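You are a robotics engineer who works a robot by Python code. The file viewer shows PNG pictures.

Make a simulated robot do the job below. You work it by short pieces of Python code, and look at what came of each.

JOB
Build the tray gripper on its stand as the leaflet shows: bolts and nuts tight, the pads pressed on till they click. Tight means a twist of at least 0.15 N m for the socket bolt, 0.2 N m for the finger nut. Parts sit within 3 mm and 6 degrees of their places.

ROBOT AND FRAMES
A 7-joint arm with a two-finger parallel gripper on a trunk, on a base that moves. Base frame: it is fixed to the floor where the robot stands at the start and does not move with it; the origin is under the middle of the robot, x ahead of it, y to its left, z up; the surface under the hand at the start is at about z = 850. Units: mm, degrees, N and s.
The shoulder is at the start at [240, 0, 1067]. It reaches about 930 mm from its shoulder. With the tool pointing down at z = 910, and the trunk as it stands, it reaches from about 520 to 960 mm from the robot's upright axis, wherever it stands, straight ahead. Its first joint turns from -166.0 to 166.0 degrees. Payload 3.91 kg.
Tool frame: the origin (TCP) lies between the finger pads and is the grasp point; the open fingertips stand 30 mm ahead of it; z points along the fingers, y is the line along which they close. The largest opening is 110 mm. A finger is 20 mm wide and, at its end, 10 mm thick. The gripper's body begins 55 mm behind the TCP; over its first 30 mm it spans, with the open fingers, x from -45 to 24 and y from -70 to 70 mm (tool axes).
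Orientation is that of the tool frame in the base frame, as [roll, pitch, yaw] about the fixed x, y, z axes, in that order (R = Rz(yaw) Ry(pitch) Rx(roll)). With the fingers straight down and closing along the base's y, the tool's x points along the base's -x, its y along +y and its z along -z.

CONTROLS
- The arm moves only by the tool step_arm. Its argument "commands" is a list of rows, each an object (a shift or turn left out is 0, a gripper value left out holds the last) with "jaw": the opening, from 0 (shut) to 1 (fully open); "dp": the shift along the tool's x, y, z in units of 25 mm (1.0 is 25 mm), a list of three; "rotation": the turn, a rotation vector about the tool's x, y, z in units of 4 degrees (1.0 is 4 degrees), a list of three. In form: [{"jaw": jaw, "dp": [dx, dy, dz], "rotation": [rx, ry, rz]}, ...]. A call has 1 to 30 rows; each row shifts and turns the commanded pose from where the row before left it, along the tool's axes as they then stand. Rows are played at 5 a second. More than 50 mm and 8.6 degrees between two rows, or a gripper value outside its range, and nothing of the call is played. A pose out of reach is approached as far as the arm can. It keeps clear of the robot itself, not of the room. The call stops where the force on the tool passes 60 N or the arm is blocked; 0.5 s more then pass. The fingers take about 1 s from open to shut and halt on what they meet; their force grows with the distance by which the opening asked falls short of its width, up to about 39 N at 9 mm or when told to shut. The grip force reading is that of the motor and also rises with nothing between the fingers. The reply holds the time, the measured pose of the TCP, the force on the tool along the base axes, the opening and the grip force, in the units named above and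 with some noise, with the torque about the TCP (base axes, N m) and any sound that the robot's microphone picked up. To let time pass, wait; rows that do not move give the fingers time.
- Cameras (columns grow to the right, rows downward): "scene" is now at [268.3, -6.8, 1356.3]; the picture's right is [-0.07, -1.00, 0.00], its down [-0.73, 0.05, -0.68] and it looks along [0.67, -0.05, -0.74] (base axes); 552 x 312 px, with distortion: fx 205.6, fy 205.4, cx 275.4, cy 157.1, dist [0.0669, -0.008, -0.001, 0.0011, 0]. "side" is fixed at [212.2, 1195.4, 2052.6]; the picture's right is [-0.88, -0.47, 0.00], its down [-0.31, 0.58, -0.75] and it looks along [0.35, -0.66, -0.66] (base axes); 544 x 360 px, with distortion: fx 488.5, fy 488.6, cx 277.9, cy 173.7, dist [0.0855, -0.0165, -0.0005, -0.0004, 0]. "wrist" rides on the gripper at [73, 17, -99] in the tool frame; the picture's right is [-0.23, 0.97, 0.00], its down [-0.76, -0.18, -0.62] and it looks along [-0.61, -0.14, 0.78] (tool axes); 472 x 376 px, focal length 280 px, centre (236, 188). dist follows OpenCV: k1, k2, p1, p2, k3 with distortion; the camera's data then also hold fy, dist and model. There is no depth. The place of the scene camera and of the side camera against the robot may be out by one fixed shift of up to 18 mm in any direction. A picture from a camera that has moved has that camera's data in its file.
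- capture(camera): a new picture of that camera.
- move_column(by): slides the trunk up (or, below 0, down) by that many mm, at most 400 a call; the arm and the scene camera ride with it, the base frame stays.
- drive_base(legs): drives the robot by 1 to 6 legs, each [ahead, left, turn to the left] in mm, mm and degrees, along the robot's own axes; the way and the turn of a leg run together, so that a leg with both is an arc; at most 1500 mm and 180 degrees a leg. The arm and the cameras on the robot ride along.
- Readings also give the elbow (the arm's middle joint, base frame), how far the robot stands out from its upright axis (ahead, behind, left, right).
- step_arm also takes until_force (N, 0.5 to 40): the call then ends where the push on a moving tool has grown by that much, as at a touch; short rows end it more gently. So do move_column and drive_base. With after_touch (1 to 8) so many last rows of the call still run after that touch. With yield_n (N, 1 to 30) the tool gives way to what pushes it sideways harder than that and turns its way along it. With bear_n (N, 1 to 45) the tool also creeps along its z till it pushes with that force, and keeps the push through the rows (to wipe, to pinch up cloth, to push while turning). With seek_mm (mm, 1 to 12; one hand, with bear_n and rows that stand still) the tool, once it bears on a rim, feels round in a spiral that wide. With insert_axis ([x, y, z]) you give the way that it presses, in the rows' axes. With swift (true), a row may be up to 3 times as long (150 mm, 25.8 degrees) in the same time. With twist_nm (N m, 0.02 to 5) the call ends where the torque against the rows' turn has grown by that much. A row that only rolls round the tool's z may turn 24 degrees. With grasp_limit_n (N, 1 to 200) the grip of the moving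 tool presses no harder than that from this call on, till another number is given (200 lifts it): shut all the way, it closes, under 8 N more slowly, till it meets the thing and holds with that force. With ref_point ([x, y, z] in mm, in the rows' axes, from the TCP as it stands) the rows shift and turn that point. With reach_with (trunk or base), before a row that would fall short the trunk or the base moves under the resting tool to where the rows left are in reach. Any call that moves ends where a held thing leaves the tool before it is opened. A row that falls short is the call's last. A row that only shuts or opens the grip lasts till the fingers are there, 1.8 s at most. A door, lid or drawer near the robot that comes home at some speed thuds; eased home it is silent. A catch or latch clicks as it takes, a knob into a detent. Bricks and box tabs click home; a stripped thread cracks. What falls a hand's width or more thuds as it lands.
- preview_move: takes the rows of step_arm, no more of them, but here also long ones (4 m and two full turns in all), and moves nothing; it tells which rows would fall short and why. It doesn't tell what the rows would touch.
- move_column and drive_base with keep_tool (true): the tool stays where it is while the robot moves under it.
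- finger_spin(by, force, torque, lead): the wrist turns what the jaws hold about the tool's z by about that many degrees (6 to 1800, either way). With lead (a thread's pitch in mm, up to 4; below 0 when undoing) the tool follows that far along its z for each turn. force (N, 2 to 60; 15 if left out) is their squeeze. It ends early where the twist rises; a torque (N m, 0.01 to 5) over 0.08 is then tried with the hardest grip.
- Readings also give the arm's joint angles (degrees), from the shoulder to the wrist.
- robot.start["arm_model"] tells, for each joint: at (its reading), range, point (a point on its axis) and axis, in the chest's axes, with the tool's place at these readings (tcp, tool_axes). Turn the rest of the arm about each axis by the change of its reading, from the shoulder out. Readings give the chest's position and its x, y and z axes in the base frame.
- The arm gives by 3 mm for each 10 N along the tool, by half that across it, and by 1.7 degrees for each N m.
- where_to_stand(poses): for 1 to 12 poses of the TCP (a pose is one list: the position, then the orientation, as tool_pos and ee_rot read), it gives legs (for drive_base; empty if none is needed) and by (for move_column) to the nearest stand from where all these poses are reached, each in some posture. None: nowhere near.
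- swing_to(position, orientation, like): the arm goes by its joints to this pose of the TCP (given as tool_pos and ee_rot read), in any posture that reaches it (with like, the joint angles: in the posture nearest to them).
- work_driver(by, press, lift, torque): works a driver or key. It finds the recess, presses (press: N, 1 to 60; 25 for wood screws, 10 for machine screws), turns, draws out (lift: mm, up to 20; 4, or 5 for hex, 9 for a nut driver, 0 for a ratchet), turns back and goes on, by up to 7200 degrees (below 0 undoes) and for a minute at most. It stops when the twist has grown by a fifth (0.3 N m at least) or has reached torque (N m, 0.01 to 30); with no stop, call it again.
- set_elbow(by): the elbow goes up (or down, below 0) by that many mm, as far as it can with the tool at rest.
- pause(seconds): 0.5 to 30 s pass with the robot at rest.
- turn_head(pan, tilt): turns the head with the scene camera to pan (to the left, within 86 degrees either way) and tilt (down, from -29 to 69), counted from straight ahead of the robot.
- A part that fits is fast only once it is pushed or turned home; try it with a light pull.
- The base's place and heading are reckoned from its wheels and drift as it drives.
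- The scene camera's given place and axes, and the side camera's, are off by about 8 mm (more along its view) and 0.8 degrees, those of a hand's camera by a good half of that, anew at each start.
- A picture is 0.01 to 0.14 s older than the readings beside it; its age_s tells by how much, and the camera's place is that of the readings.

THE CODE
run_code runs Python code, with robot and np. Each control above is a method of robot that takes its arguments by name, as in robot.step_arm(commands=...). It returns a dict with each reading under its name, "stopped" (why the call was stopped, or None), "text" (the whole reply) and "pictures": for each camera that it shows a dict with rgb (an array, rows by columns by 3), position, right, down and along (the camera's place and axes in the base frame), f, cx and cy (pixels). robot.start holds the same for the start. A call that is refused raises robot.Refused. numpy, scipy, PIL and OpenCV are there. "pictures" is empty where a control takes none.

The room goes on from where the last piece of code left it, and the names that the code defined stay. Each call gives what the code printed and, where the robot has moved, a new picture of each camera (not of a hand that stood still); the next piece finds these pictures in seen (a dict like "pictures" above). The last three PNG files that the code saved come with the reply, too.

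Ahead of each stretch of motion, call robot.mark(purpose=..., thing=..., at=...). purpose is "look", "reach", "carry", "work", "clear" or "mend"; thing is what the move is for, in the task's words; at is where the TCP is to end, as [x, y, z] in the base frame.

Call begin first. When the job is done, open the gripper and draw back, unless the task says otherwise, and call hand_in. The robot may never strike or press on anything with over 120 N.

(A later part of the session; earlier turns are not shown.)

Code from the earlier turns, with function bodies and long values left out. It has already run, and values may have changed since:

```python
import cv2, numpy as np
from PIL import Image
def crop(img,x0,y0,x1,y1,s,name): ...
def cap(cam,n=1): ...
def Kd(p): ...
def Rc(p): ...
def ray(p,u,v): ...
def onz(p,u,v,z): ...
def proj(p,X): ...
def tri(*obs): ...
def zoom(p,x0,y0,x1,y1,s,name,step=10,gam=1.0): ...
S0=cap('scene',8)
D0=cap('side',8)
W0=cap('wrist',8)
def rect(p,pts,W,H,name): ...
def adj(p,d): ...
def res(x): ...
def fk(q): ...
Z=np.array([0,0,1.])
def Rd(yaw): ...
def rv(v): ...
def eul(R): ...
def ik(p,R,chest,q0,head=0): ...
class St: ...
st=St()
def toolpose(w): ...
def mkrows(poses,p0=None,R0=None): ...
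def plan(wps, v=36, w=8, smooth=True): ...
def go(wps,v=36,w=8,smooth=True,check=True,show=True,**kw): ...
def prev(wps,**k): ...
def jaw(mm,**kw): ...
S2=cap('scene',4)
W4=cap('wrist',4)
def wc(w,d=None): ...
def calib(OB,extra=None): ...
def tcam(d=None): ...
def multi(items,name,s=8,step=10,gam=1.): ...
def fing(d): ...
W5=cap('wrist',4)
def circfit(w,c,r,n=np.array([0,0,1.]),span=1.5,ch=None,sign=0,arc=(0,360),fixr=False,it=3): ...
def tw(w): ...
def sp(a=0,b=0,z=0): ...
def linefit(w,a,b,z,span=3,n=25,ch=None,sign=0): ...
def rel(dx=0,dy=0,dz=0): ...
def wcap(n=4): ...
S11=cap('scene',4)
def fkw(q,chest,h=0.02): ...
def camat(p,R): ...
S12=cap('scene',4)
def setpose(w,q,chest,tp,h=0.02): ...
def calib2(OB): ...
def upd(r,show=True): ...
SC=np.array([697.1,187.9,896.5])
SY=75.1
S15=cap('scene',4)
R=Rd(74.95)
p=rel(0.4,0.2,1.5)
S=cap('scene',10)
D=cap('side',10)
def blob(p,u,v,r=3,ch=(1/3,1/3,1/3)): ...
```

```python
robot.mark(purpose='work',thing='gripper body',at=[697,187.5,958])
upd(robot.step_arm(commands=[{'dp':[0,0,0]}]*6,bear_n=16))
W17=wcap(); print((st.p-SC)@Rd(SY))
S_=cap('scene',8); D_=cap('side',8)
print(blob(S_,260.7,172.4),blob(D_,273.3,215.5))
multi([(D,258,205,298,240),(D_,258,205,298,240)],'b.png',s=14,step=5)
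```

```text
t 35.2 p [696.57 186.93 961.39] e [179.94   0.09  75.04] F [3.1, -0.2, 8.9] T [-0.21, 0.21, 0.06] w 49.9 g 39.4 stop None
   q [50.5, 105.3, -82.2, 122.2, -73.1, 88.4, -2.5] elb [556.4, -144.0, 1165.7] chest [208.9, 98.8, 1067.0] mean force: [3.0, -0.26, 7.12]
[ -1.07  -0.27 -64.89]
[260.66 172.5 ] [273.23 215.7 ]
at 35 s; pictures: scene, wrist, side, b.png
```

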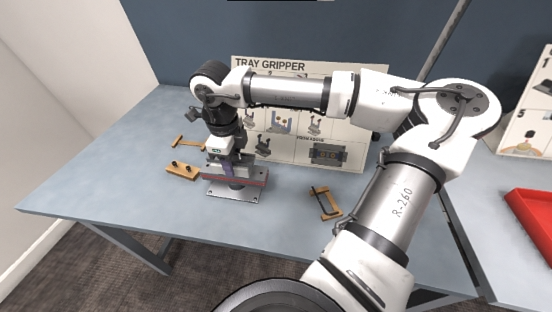

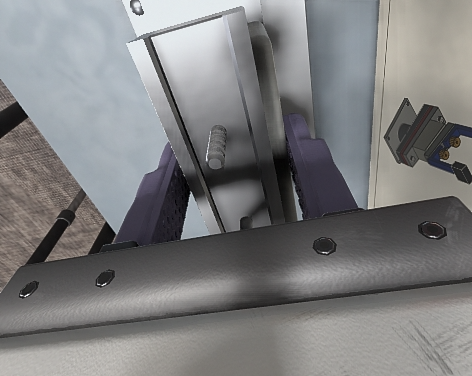

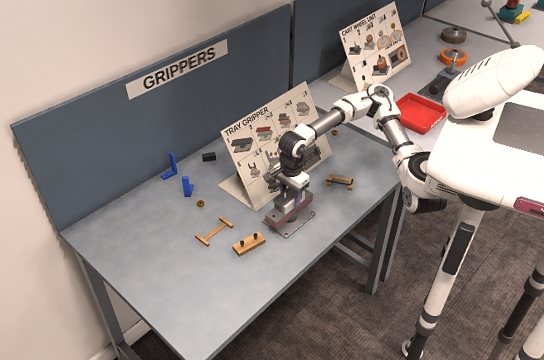

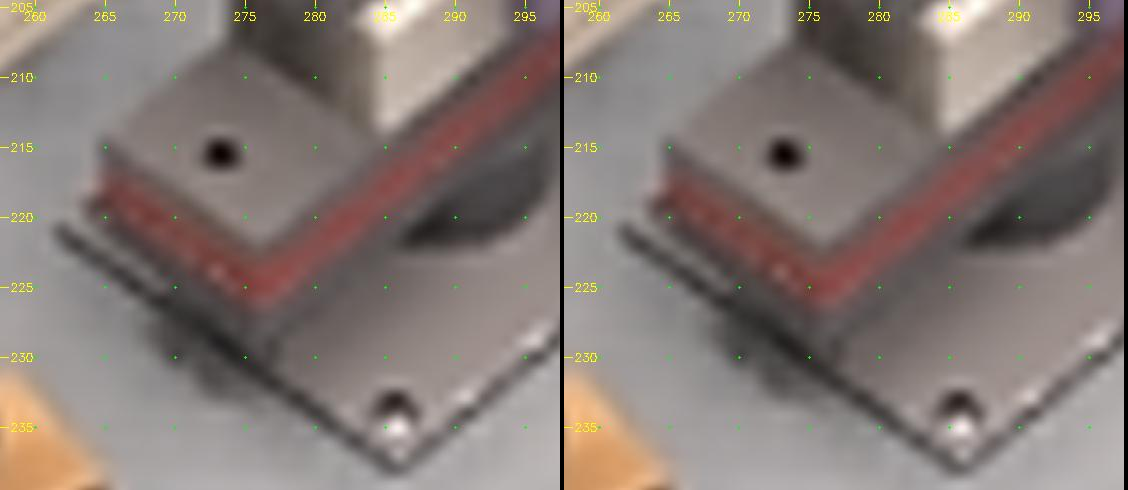

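```python
robot.mark(purpose='clear',thing='gripper body',at=[697,188,1000])
upd(robot.step_arm(commands=[{'dp':[0,0,-2.5/25]},{'jaw':68/110}])); st.jaw=68
W18=wcap()
robot.mark(purpose='reach',thing='socket bolt',at=[743,331,903])
go([(st.p+[0,0,25],None,None,20),(sp(100,0,112),Rd(SY))])
W19=wcap(6)
zoom(W19,170,90,320,240,7,'a.png')
zoom(W19,100,0,372,120,4,'b.png')
```

```text
t 36.1 p [695.95 187.15 958.63] e [179.99  -0.34  75.08] F [0.1, -0.3, -0.9] T [0.01, 0.0, -0.02] w 68.0 g 0.1 stop None
   q [50.8, 105.0, -82.3, 122.6, -73.3, 87.9, -2.5] elb [555.8, -146.2, 1164.1] chest [209.1, 98.8, 1066.8]
t 37.7 p [ 724.01  285.99 1006.94] e [-179.56    0.23   74.95] F [0.3, 0.1, 0.2] T [0.01, 0.02, 0.01] w 68.0 g 0.1 stop None
   q [33.2, 109.8, -82.1, 108.2, -68.3, 91.2, 1.6] elb [610.5, -54.3, 1192.4] chest [209.2, 98.9, 1066.9]
at 38 s; pictures: scene, wrist, side, a.png, b.png
```

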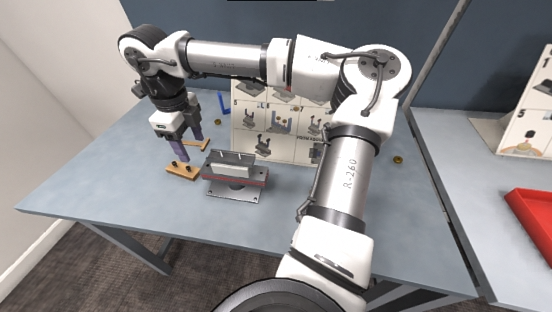

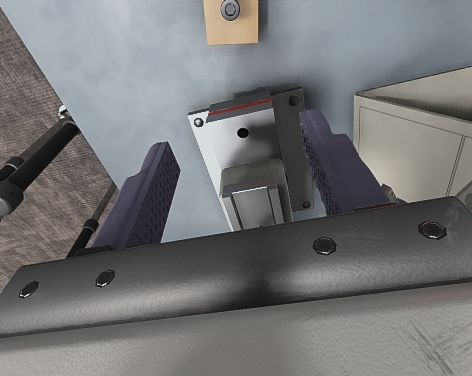

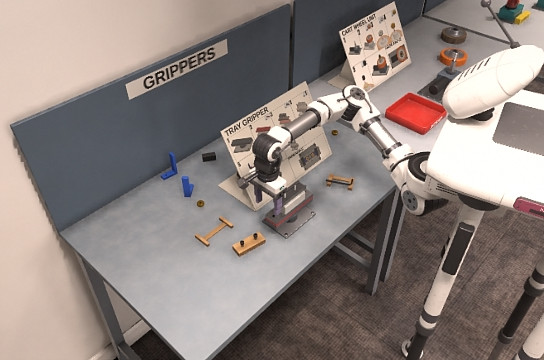

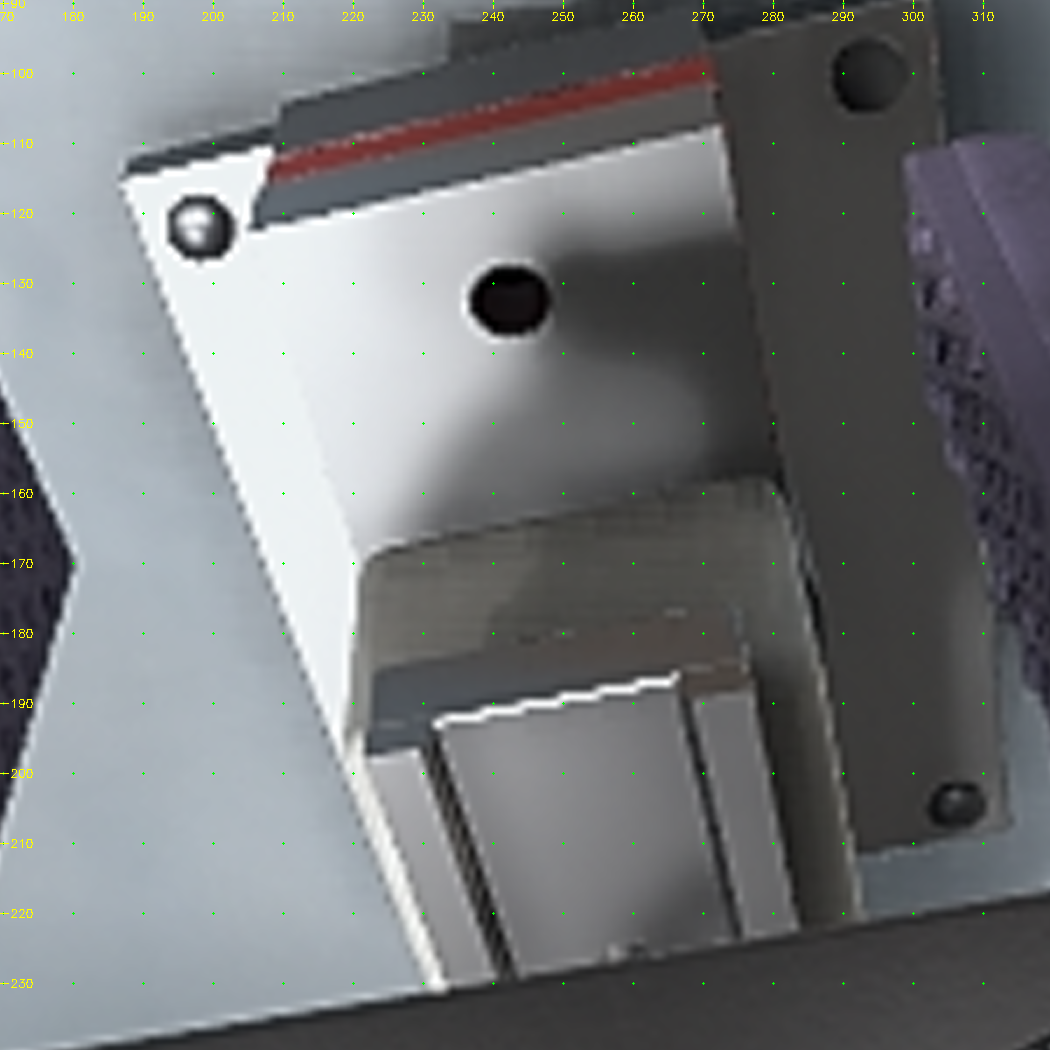

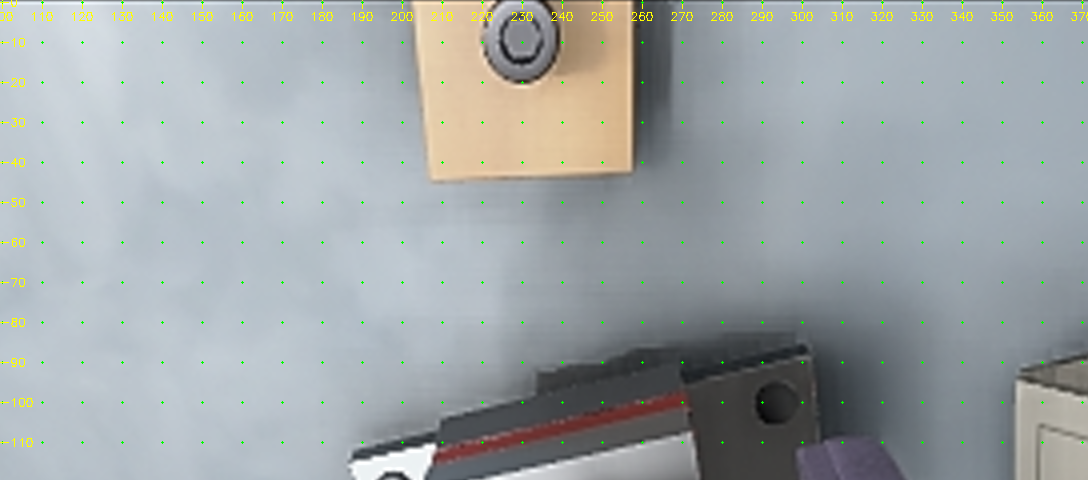

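```python
def onplane(p,u,v,P0,n):
    o,r=ray(p,u,v); return o+r*((np.array(P0)-o)@n)/(r@n)
def sf(X): 
    a=(np.array(X)-SC)@Rd(SY); a[...,2]=np.array(X)[...,2]; return a
w=wc(W19)
for z in (915,917,919,921):
    c=circfit(w,onz(w,242.4,132.4,z),4.4); print(z,sf(c[0]),c[1],sf(onz(w,205,122.4,z)),sf(onz(w,272.6,107.6,z)),sf(onz(w,250,162.5,z)))
n=Rd(SY)[:,0]
print([sf(onplane(w,240,v,sp(92),n)) for v in (97.5,104.8,108.7,114.6)])
print([sf(onplane(w,*uv,sp(60),n)) for uv in ((250,180.5),(250,189.5),(222,197.5),(277.3,188),(223,185),(275,177))])
for z in (880,883,886): print('bolt2',circfit(w,onz(w,229.7,9,z),6.5,arc=(170,350),sign=1)[:2])
print('bolt1',tri((wc(W4),95.8,154.2),(wc(W5),30,230)), [circfit(wc(W4),onz(wc(W4),95.8,154.2,z),6.5,arc=(150,290),sign=1,span=.8)[:2] for z in (880,883,886)])
# finger shape: front face x=+10
t=tw(W0)
for uv in [(342.5,102.3),(350,100.5),(361,99),(372,107),(385,122),(401,122),(418,138),(440,162),(470,188)]: print(uv,onplane(t,*uv,[10,0,0],np.array([1.,0,0]))-[0,55,0],onplane(t,*uv,[7,0,0],np.array([1.,0,0]))-[0,55,0])
multi([(S0,260,70,295,140),(S0,340,70,390,140),(S11,280,120,325,185)],'a.png',s=11)
zoom(W0,330,90,472,220,7,'b.png')
```

```text
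915 [ 75.61  -1.27 915.  ] 8.56 [ 90.07 -26.27 915.  ] [ 89.72  24.08 915.  ] [ 47.84  -1.24 915.  ]
917 [ 76.61  -1.05 917.  ] 8.48 [ 90.93 -25.79 917.  ] [ 90.58  24.04 917.  ] [ 49.14  -1.02 917.  ]
919 [ 77.63  -0.82 919.  ] 8.39 [ 91.78 -25.31 919.  ] [ 91.44  24.   919.  ] [ 50.44  -0.8  919.  ]
921 [ 78.63  -0.6  921.  ] 8.3 [ 92.64 -24.82 921.  ] [ 92.31  23.96 921.  ] [ 51.73  -0.58 921.  ]
[array([ 92.  ,   0.73, 886.96]), array([ 92.  ,   0.75, 901.91]), array([ 92.  ,   0.77, 909.28]), array([ 92.  ,   0.79, 919.69])]
[array([ 60.  ,   0.25, 955.6 ]), array([ 60.  ,  -0.01, 965.23]), array([ 60.  , -18.72, 968.24]), array([ 60.  ,  17.46, 968.67]), array([ 60.  , -18.72, 954.98]), array([ 60.  ,  17.14, 956.87])]
bolt2 (array([743.15, 332.09, 880.  ]), 13.58)
bolt2 (array([743.38, 332.34, 883.  ]), 13.42)
bolt2 (array([743.62, 332.57, 886.  ]), 13.24)
bolt1 (array([767.59, 377.71, 885.34]), [0.4, 0.4]) [(array([763.35, 376.42, 880.  ]), 13.35), (array([765.75, 377.23, 883.  ]), 13.12), (array([768.16, 378.05, 886.  ]), 12.91)]
(342.5, 102.3) [10.   -0.25 29.2 ] [ 7.    1.56 35.64]
(350, 100.5) [10.    3.24 29.35] [ 7.    5.22 35.8 ]
(361, 99) [10.    7.91 28.37] [ 7.   10.13 34.77]
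(372, 107) [10.    9.14 18.11] [ 7.   11.42 24.  ]
(385, 122) [10.    8.7   3.17] [ 7.   10.96  8.32]
(401, 122) [10.   13.62  0.72] [ 7.   16.11  5.74]
(418, 138) [ 10.    13.65 -12.23] [ 7.   16.15 -7.85]
(440, 162) [ 10.    12.86 -27.34] [  7.    15.32 -23.71]
(470, 188) [ 10.    13.49 -40.48] [  7.    15.98 -37.5 ]
at 38 s; pictures: a.png, b.png
```

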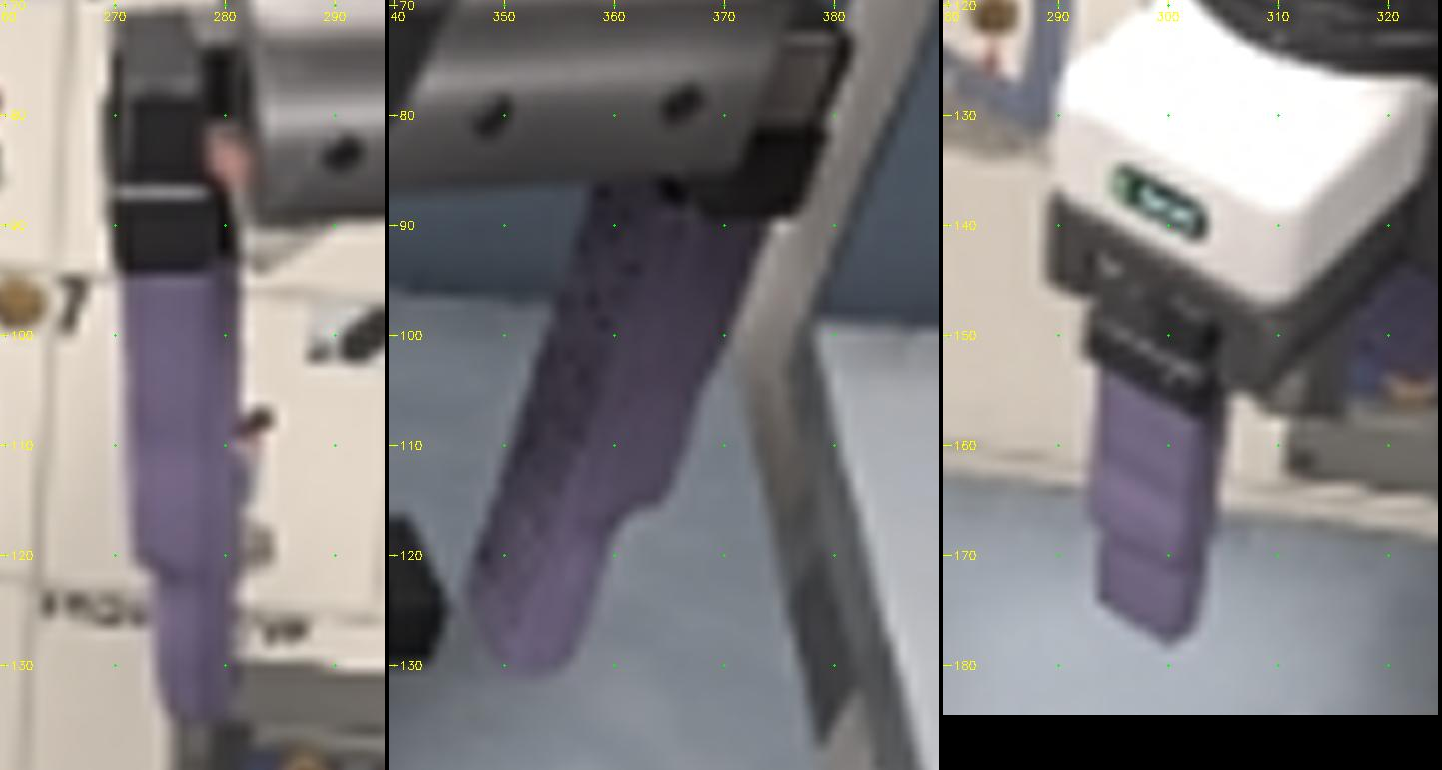

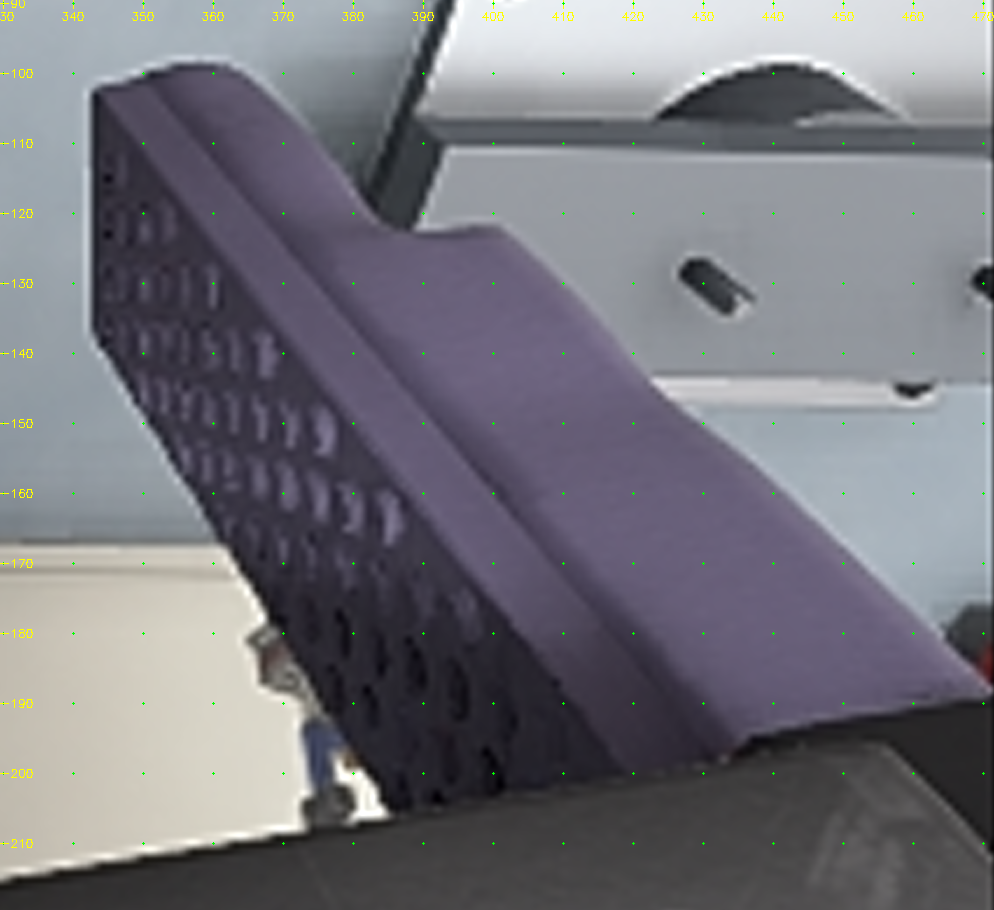

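```python
R=Rd(SY); B=np.array([743.5,332.5,885.]); p=B+R[:,0]*5.5
robot.mark(purpose='reach',thing='socket bolt',at=[p[0],p[1],906])
go([([p[0],p[1],955],R,30),([p[0],p[1],922],R,30,18)])
W20=wcap(6)
zoom(W20,180,90,310,210,8,'a.png',gam=.8)
w=wc(W20); print(proj(w,B))
```

```text
t 39.4 p [744.98 335.84 922.74] e [179.86   0.09  75.04] F [-0.3, 0.0, -0.5] T [0.03, 0.01, -0.05] w 30.0 g 0.0 stop None
   q [23.8, 104.3, -92.3, 103.8, -76.7, 84.6, 4.1] elb [642.1, -11.9, 1153.0] chest [209.2, 98.8, 1066.9]
[[235.72 142.25]]
at 39 s; pictures: scene, wrist, side, a.png
```

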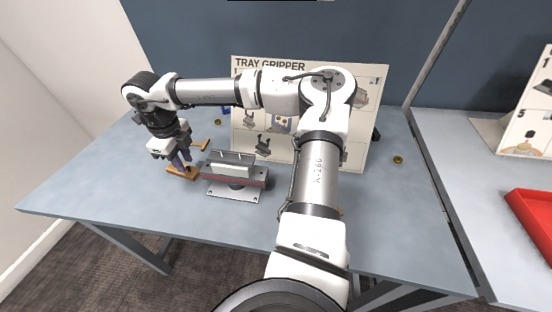

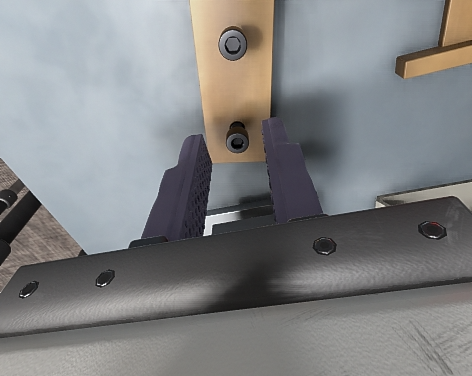

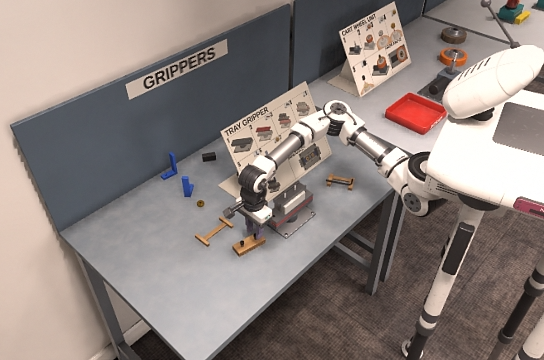

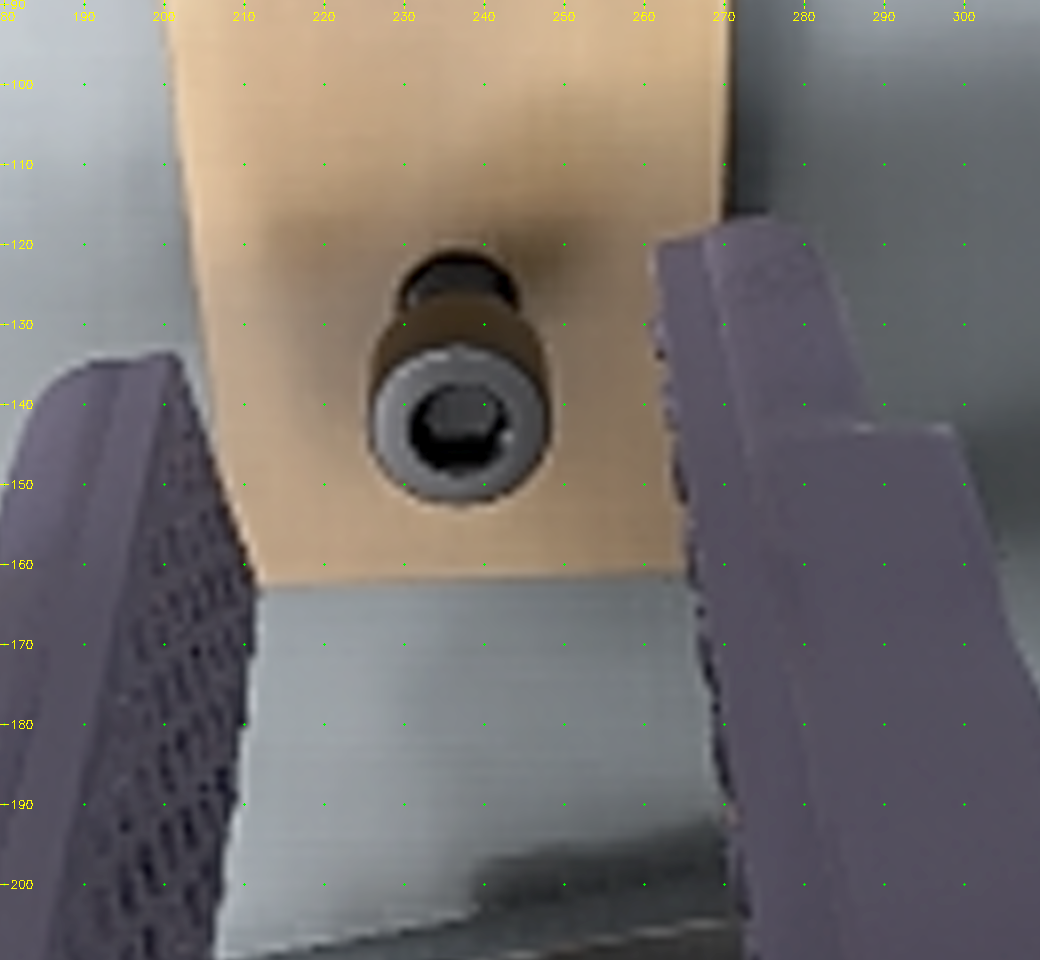

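```python
B2,e=tri((wc(W19),229.7,9),(wc(W20),237,142.7)); print(B2,e)
B1,e=tri((wc(W4),95.8,154.2),(wc(W20),232.5,44.5)); print(B1,e)
zb=(B1[2]+B2[2]+885)/3
B=onz(wc(W20),237,142.7,zb); print(B,(B-st.p)@st.R)
p=B+R[:,0]*5; p[2]=zb-8.5+30
go([(p,R,None,10)])
jaw(0)
W21=wcap()
robot.mark(purpose='carry',thing='socket bolt',at=list(sp(81,0,58)))
go([(st.p+[0,0,25],None,None,14),(st.p+[0,0,75],None,None,25),(sp(83,0,88),R,None,25)])
W22=wcap(6)
multi([(W21,195,100,280,200),(W22,195,100,280,200)],'a.png',s=8,gam=.7)
S=cap('scene',6);D=cap('side',6); multi([(S,185,135,235,185),(D,250,185,300,235)],'b.png',s=12)
```

```text
[743.93 332.47 885.91] [0.3, 0.3]
[765.55 376.76 882.86] [0.6, 0.6]
[743.89 331.69 884.59] [-4.23 -0.08 38.16]
t 40.5 p [745.04 336.2  906.39] e [179.86   0.12  74.96] F [0.4, 0.4, 0.0] T [0.02, -0.02, 0.02] w 30.0 g 0.1 stop None
   q [23.6, 103.2, -93.8, 104.1, -78.2, 83.4, 4.5] elb [645.2, -7.8, 1145.9] chest [209.1, 98.8, 1066.9]
t 41.3 p [744.57 336.58 906.48] e [-179.98   -0.4    74.97] F [-0.6, 0.1, -0.4] T [0.01, 0.0, -0.01] w 12.2 g 39.5 stop None
   q [23.9, 103.0, -93.6, 104.4, -78.2, 83.0, 4.4] elb [644.7, -12.1, 1146.9] chest [209.2, 98.8, 1066.9] mean force: [-0.06, -0.09, 0.18]
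t 43.7 p [719.62 268.04 984.88] e [179.8   -0.01  75.02] F [-0.1, 0.6, -0.4] T [-0.01, -0.01, 0.0] w 12.2 g 39.2 stop None
   q [36.5, 108.7, -83.5, 112.3, -70.5, 88.7, 1.7] elb [603.0, -75.0, 1186.7] chest [209.2, 98.9, 1066.9]
at 44 s; pictures: scene, wrist, side, a.png, b.png
```

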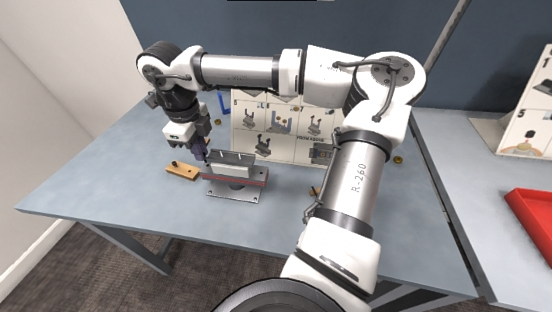

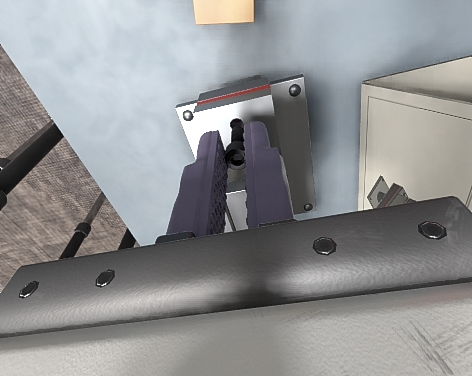

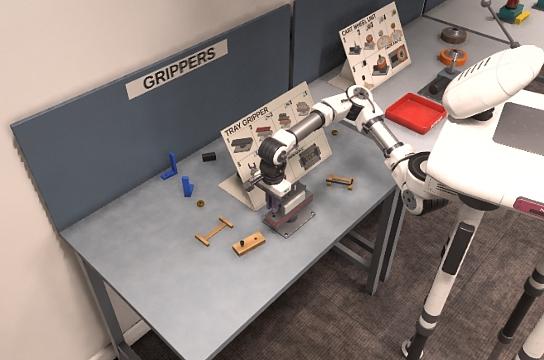

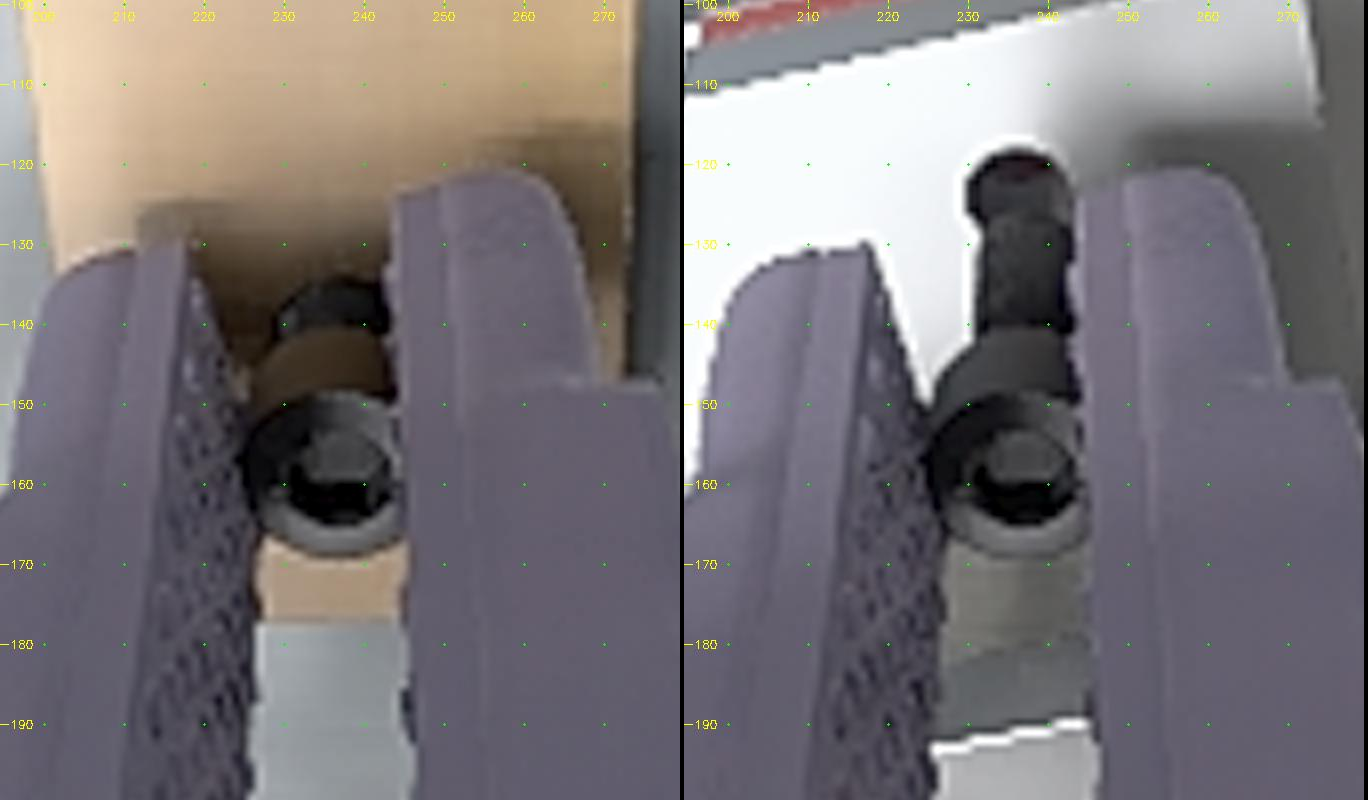

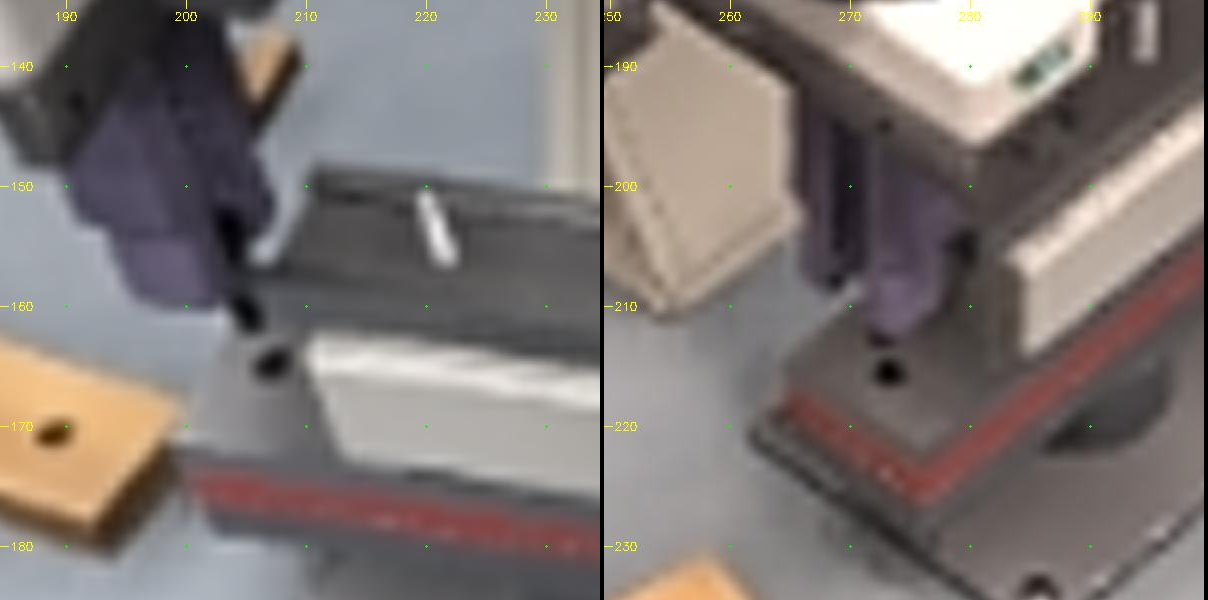

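```python
t=tw(W22); print('head',onz(t,236.6,159.2,22))
for z in (50,53,55,57): print('tip front',onz(t,237.5,126.2,z))
w=wc(W22); c=circfit(w,onz(w,236.3,123.7,917.5),4.2,arc=(-30,190),sign=1); print(c,sf(c[0]),(c[0]-st.p)@st.R)
print(sf(st.p))
```

```text
head [-4.81 -0.37 22.  ]
tip front [-0.13  1.16 50.  ]
tip front [-1.53  0.82 53.  ]
tip front [-2.47  0.59 55.  ]
tip front [-3.41  0.37 57.  ]
(array([716.87, 261.84, 917.5 ]), 8.68, array([236.25, 124.21]), 0.09) [ 76.54   0.09 917.5 ] [-6.71 -1.29 67.38]
[ 83.23   1.15 984.88]
at 44 s; pictures: none, as the robot has not moved
```

```python
R=Rd(SY); p=rel(-1.8,-1.1,7)
go([(p,R,None,4),(p-Z*8,R,None,2.5),(p-Z*28,R,None,4)],smooth=False,until_force=6)
W23=wcap(6); print(sf(st.p))
multi([(W22,195,100,280,200),(W23,195,100,280,200)],'a.png',s=8,gam=.7)
```

```text
t 46.3 p [717.84 267.24 952.46] e [179.98   0.02  75.33] F [2.2, -1.3, 5.1] T [-0.04, 0.02, 0.04] w 12.2 g 39.2 stop None
   q [36.3, 106.6, -86.8, 114.0, -73.6, 86.2, 2.3] elb [605.9, -75.7, 1172.6] chest [209.1, 98.7, 1067.0]
[ 82.    -0.36 952.46]
at 46 s; pictures: scene, wrist, side, a.png
```

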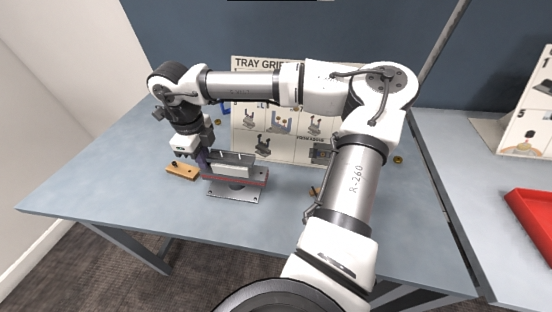

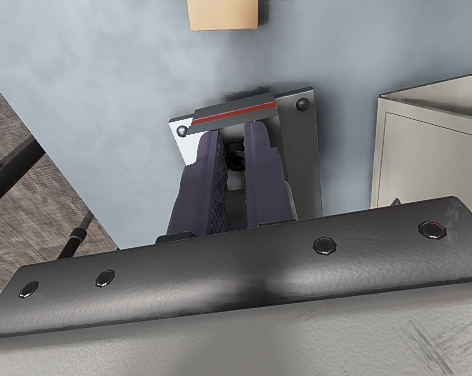

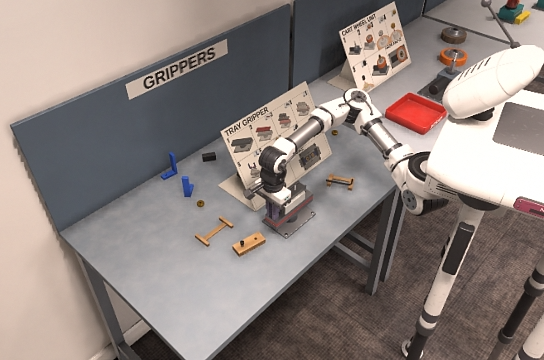

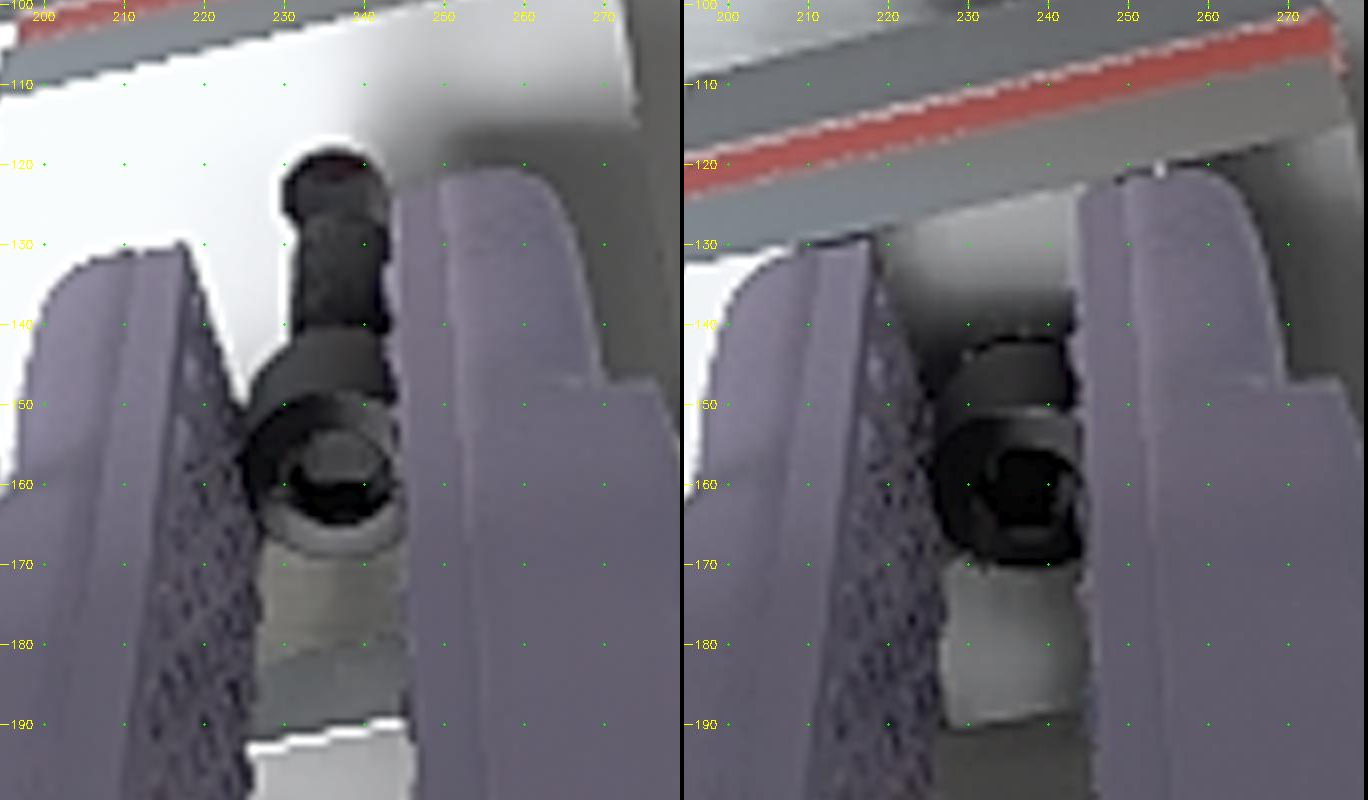

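```python
robot.mark(purpose='work',thing='socket bolt',at=list(sp(81.5,0,53)))
def turn(a,dz=0,step=8.5): 
    n=int(np.ceil(abs(a)/step)); return [{'rotation':[0,0,a/n/4],'dp':[0,0,dz/n/25]} for i in range(n)]
def J(mm): return [{'jaw':mm/110}]
def D_(x=0,y=0,z=0,n=1): return [{'dp':[x/25/n,y/25/n,z/25/n]} for i in range(n)]
ref=[-5.6,-0.2,26]
upd(robot.step_arm(commands=turn(25,0.1),ref_point=ref,twist_nm=0.2))
Wa_=wcap()
upd(robot.step_arm(commands=J(17.5)+turn(-50,-0.5),ref_point=ref))
Wb_=wcap()
multi([(Wa_,205,120,270,190),(Wb_,205,120,270,190)],'a.png',s=10,gam=.55)
```

```text
t 47.3 p [720.31 265.76 952.38] e [179.95  -0.01  50.51] F [1.4, -2.1, 5.3] T [-0.08, 0.05, 0.01] w 12.2 g 38.8 stop None
   q [36.5, 109.1, -88.5, 113.6, -71.9, 83.8, 25.9] elb [602.0, -75.7, 1185.7] chest [208.8, 98.7, 1066.9]
t 50.2 p [714.62 267.77 950.16] e [-180.      0.45  100.53] F [0.8, 0.0, -0.4] T [0.01, 0.0, -0.03] w 17.9 g 0.0 stop None
   q [36.0, 104.5, -85.7, 114.5, -75.2, 88.3, -21.7] elb [610.7, -73.4, 1161.8] chest [209.1, 98.8, 1066.9]
at 50 s; pictures: scene, wrist, side, a.png
```

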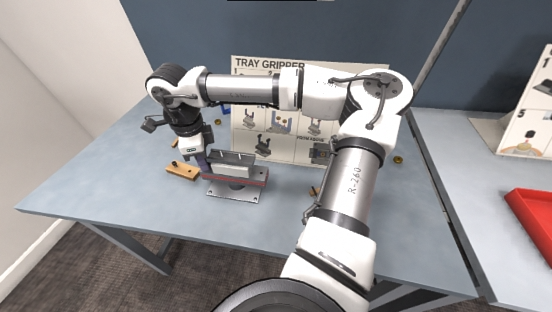

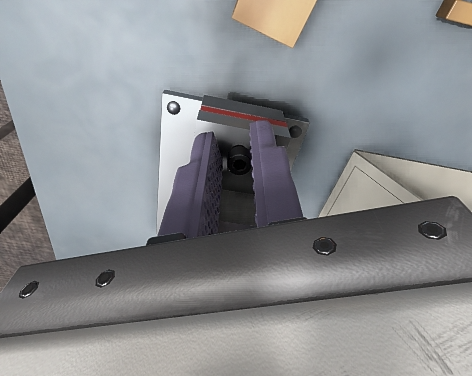

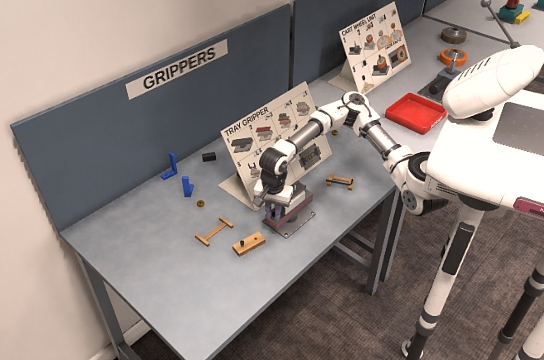

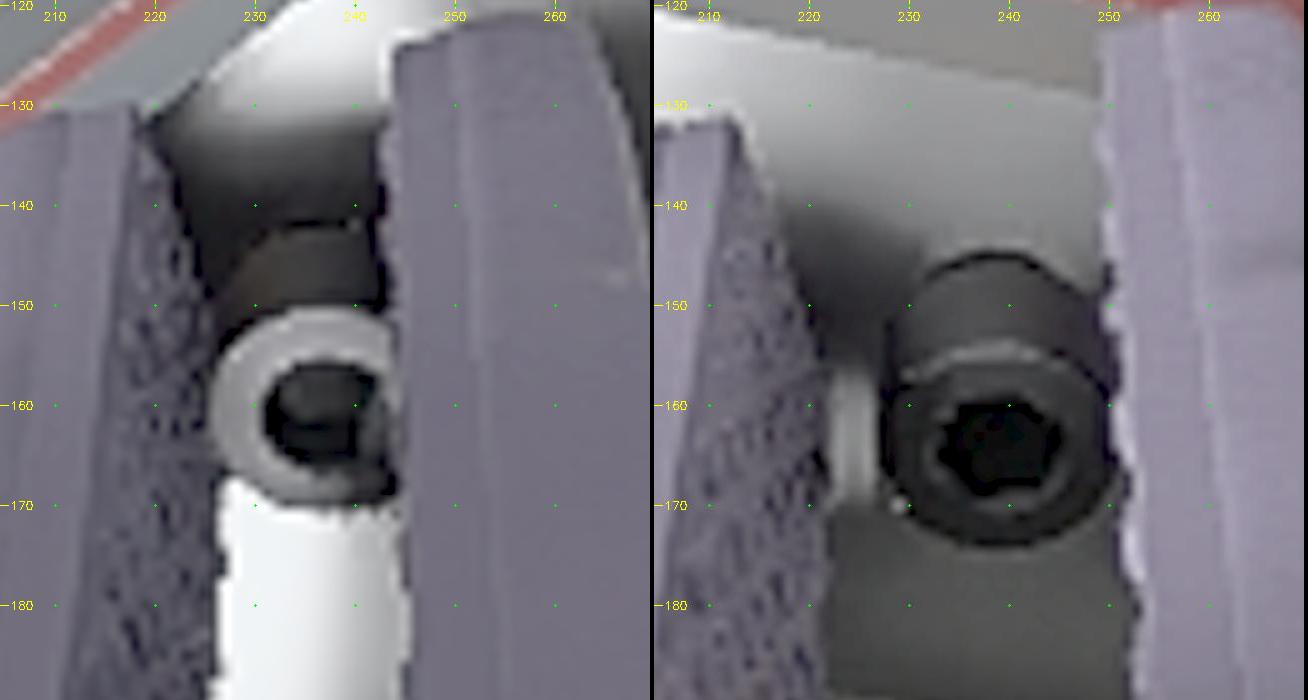

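```python
t=tw(Wb_); print(onz(t,239,164,19.7))
ref=[-6,0,26]
rows=D_(-0.4,0.6,0)
for i in range(2): rows+=J(0)+turn(51,1.0)+J(17.5)+turn(-51,-0.83)
upd(robot.step_arm(commands=rows,ref_point=ref,grasp_limit_n=20))
Wa_=wcap()
upd(robot.step_arm(commands=J(0)+turn(51,1.0),ref_point=ref))
upd(robot.step_arm(commands=D_(z=-2.2)+D_(n=2)))
Wb_=wcap()
multi([(Wa_,205,120,270,190),(Wb_,205,120,270,190)],'a.png',s=10,gam=.55)
```

```text
[-6.49  0.5  19.7 ]
t 58.5 p [715.57 268.21 950.62] e [179.93  -0.11 100.61] F [-0.8, 2.2, 2.2] T [0.04, 0.08, -0.07] w 17.5 g 0.5 stop None
   q [36.3, 104.0, -85.3, 114.5, -75.3, 88.2, -22.0] elb [609.0, -81.0, 1157.3] chest [208.9, 98.9, 1066.4]
t 60.9 p [720.07 265.93 949.93] e [180.     0.06  49.83] F [-1.6, -0.7, 5.5] T [0.02, -0.04, 0.13] w 12.2 g 18.8 stop None
   q [36.5, 109.0, -88.8, 113.7, -72.0, 83.6, 26.6] elb [602.4, -74.0, 1184.8] chest [208.7, 98.8, 1066.5]
t 61.5 p [720.21 266.12 950.  ] e [-180.      0.04   49.34] F [-0.8, -0.6, -0.3] T [0.09, -0.01, 0.06] w 12.2 g 18.8 stop None
   q [36.5, 109.1, -88.8, 113.7, -71.9, 83.5, 27.1] elb [603.0, -75.3, 1184.2] chest [209.2, 98.9, 1066.3] mean force: [-0.21, 0.34, 0.26]
at 62 s; pictures: scene, wrist, side, a.png
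```

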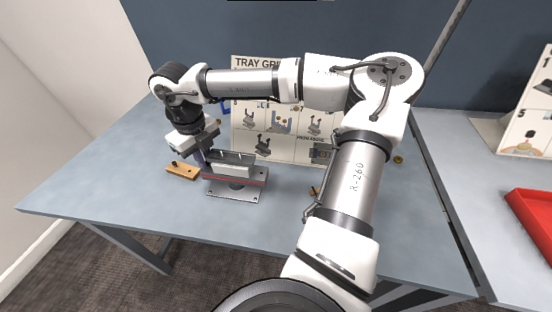

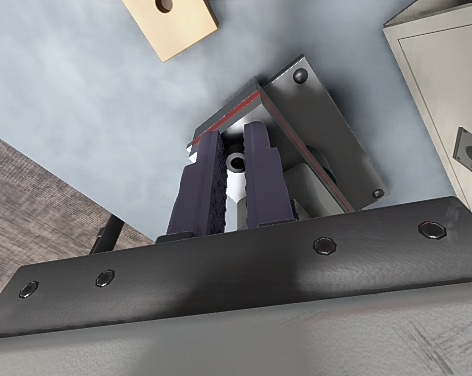

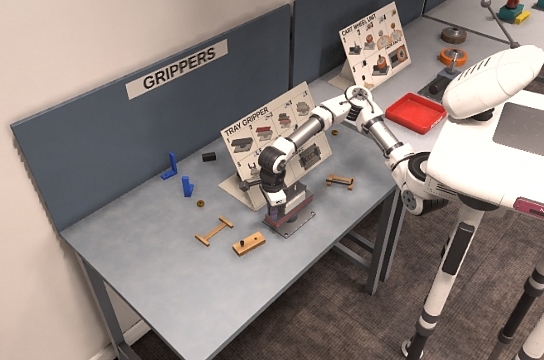

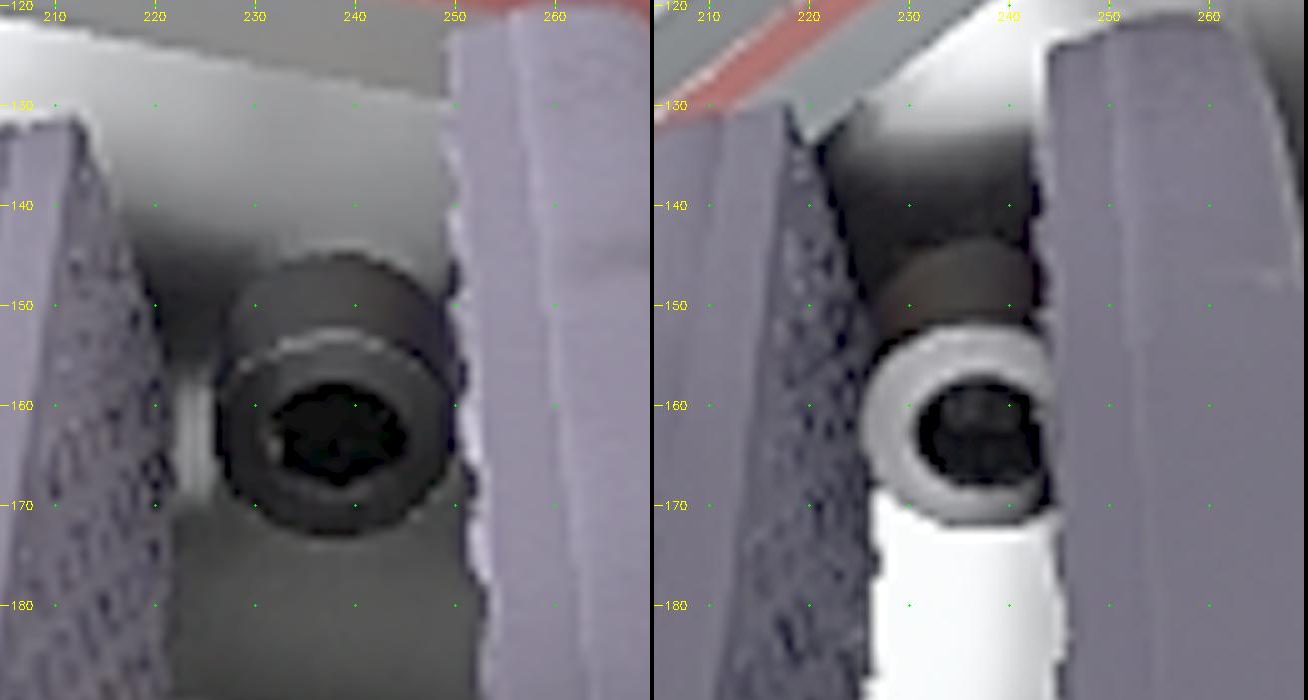

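```python
upd(robot.step_arm(commands=D_(z=-1.4)+D_(n=2)))
upd(robot.step_arm(commands=D_(z=1.4)+J(17.5)+turn(-25.5),ref_point=ref)); st.jaw=17.5
Wa_=wcap(8)
def topview(w,c,half=10,s=20,gam=.5,Rm=np.eye(3)):
    n=int(2*half*s); g=(np.arange(n)+.5)/s-half; gx,gy=np.meshgrid(g,g)
    X=np.array(c)+np.stack([-gy,gx,0*gx],-1).reshape(-1,3)@Rm.T
    uv=proj(w,X).reshape(n,n,2).astype(np.float32); im=cv2.remap(w['rgb'],uv[...,0],uv[...,1],cv2.INTER_CUBIC)
    im=(255*(im/255.)**gam).astype(np.uint8); cv2.drawMarker(im,(n//2,n//2),(0,255,0),0,8); return im
def hs(ims,name='a.png'): Image.fromarray(np.hstack(ims)).save(name)
print(sf(st.p))
t=tw(Wa_); c=circfit(t,[-6,0,20.3],3.6,sign=1,span=1.5); print(c)
hs([topview(t,c[0])])
```

```text
t 62.2 p [720.3  265.93 950.06] e [-179.95    0.07   49.34] F [-0.9, 0.4, -5.6] T [0.06, 0.01, 0.0] w 12.2 g 19.2 stop None
   q [36.6, 109.2, -88.7, 113.8, -71.8, 83.5, 27.1] elb [603.0, -75.3, 1184.2] chest [209.9, 98.9, 1065.8] mean force: [-0.74, 0.19, -4.28]
t 64.0 p [718.68 266.81 950.  ] e [-179.98   -0.03   75.06] F [0.4, -0.1, 0.2] T [0.0, 0.01, -0.05] w 18.1 g 0.1 stop None
   q [36.4, 106.6, -87.0, 114.0, -73.6, 85.9, 2.4] elb [607.5, -78.9, 1172.4] chest [209.7, 98.8, 1066.0]
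[ 81.81   0.56 950.  ]
(array([-5.56, -0.39, 20.3 ]), 7.02, array([236.91, 162.23]), 0.32)
at 64 s; pictures: scene, wrist, side, a.png
```

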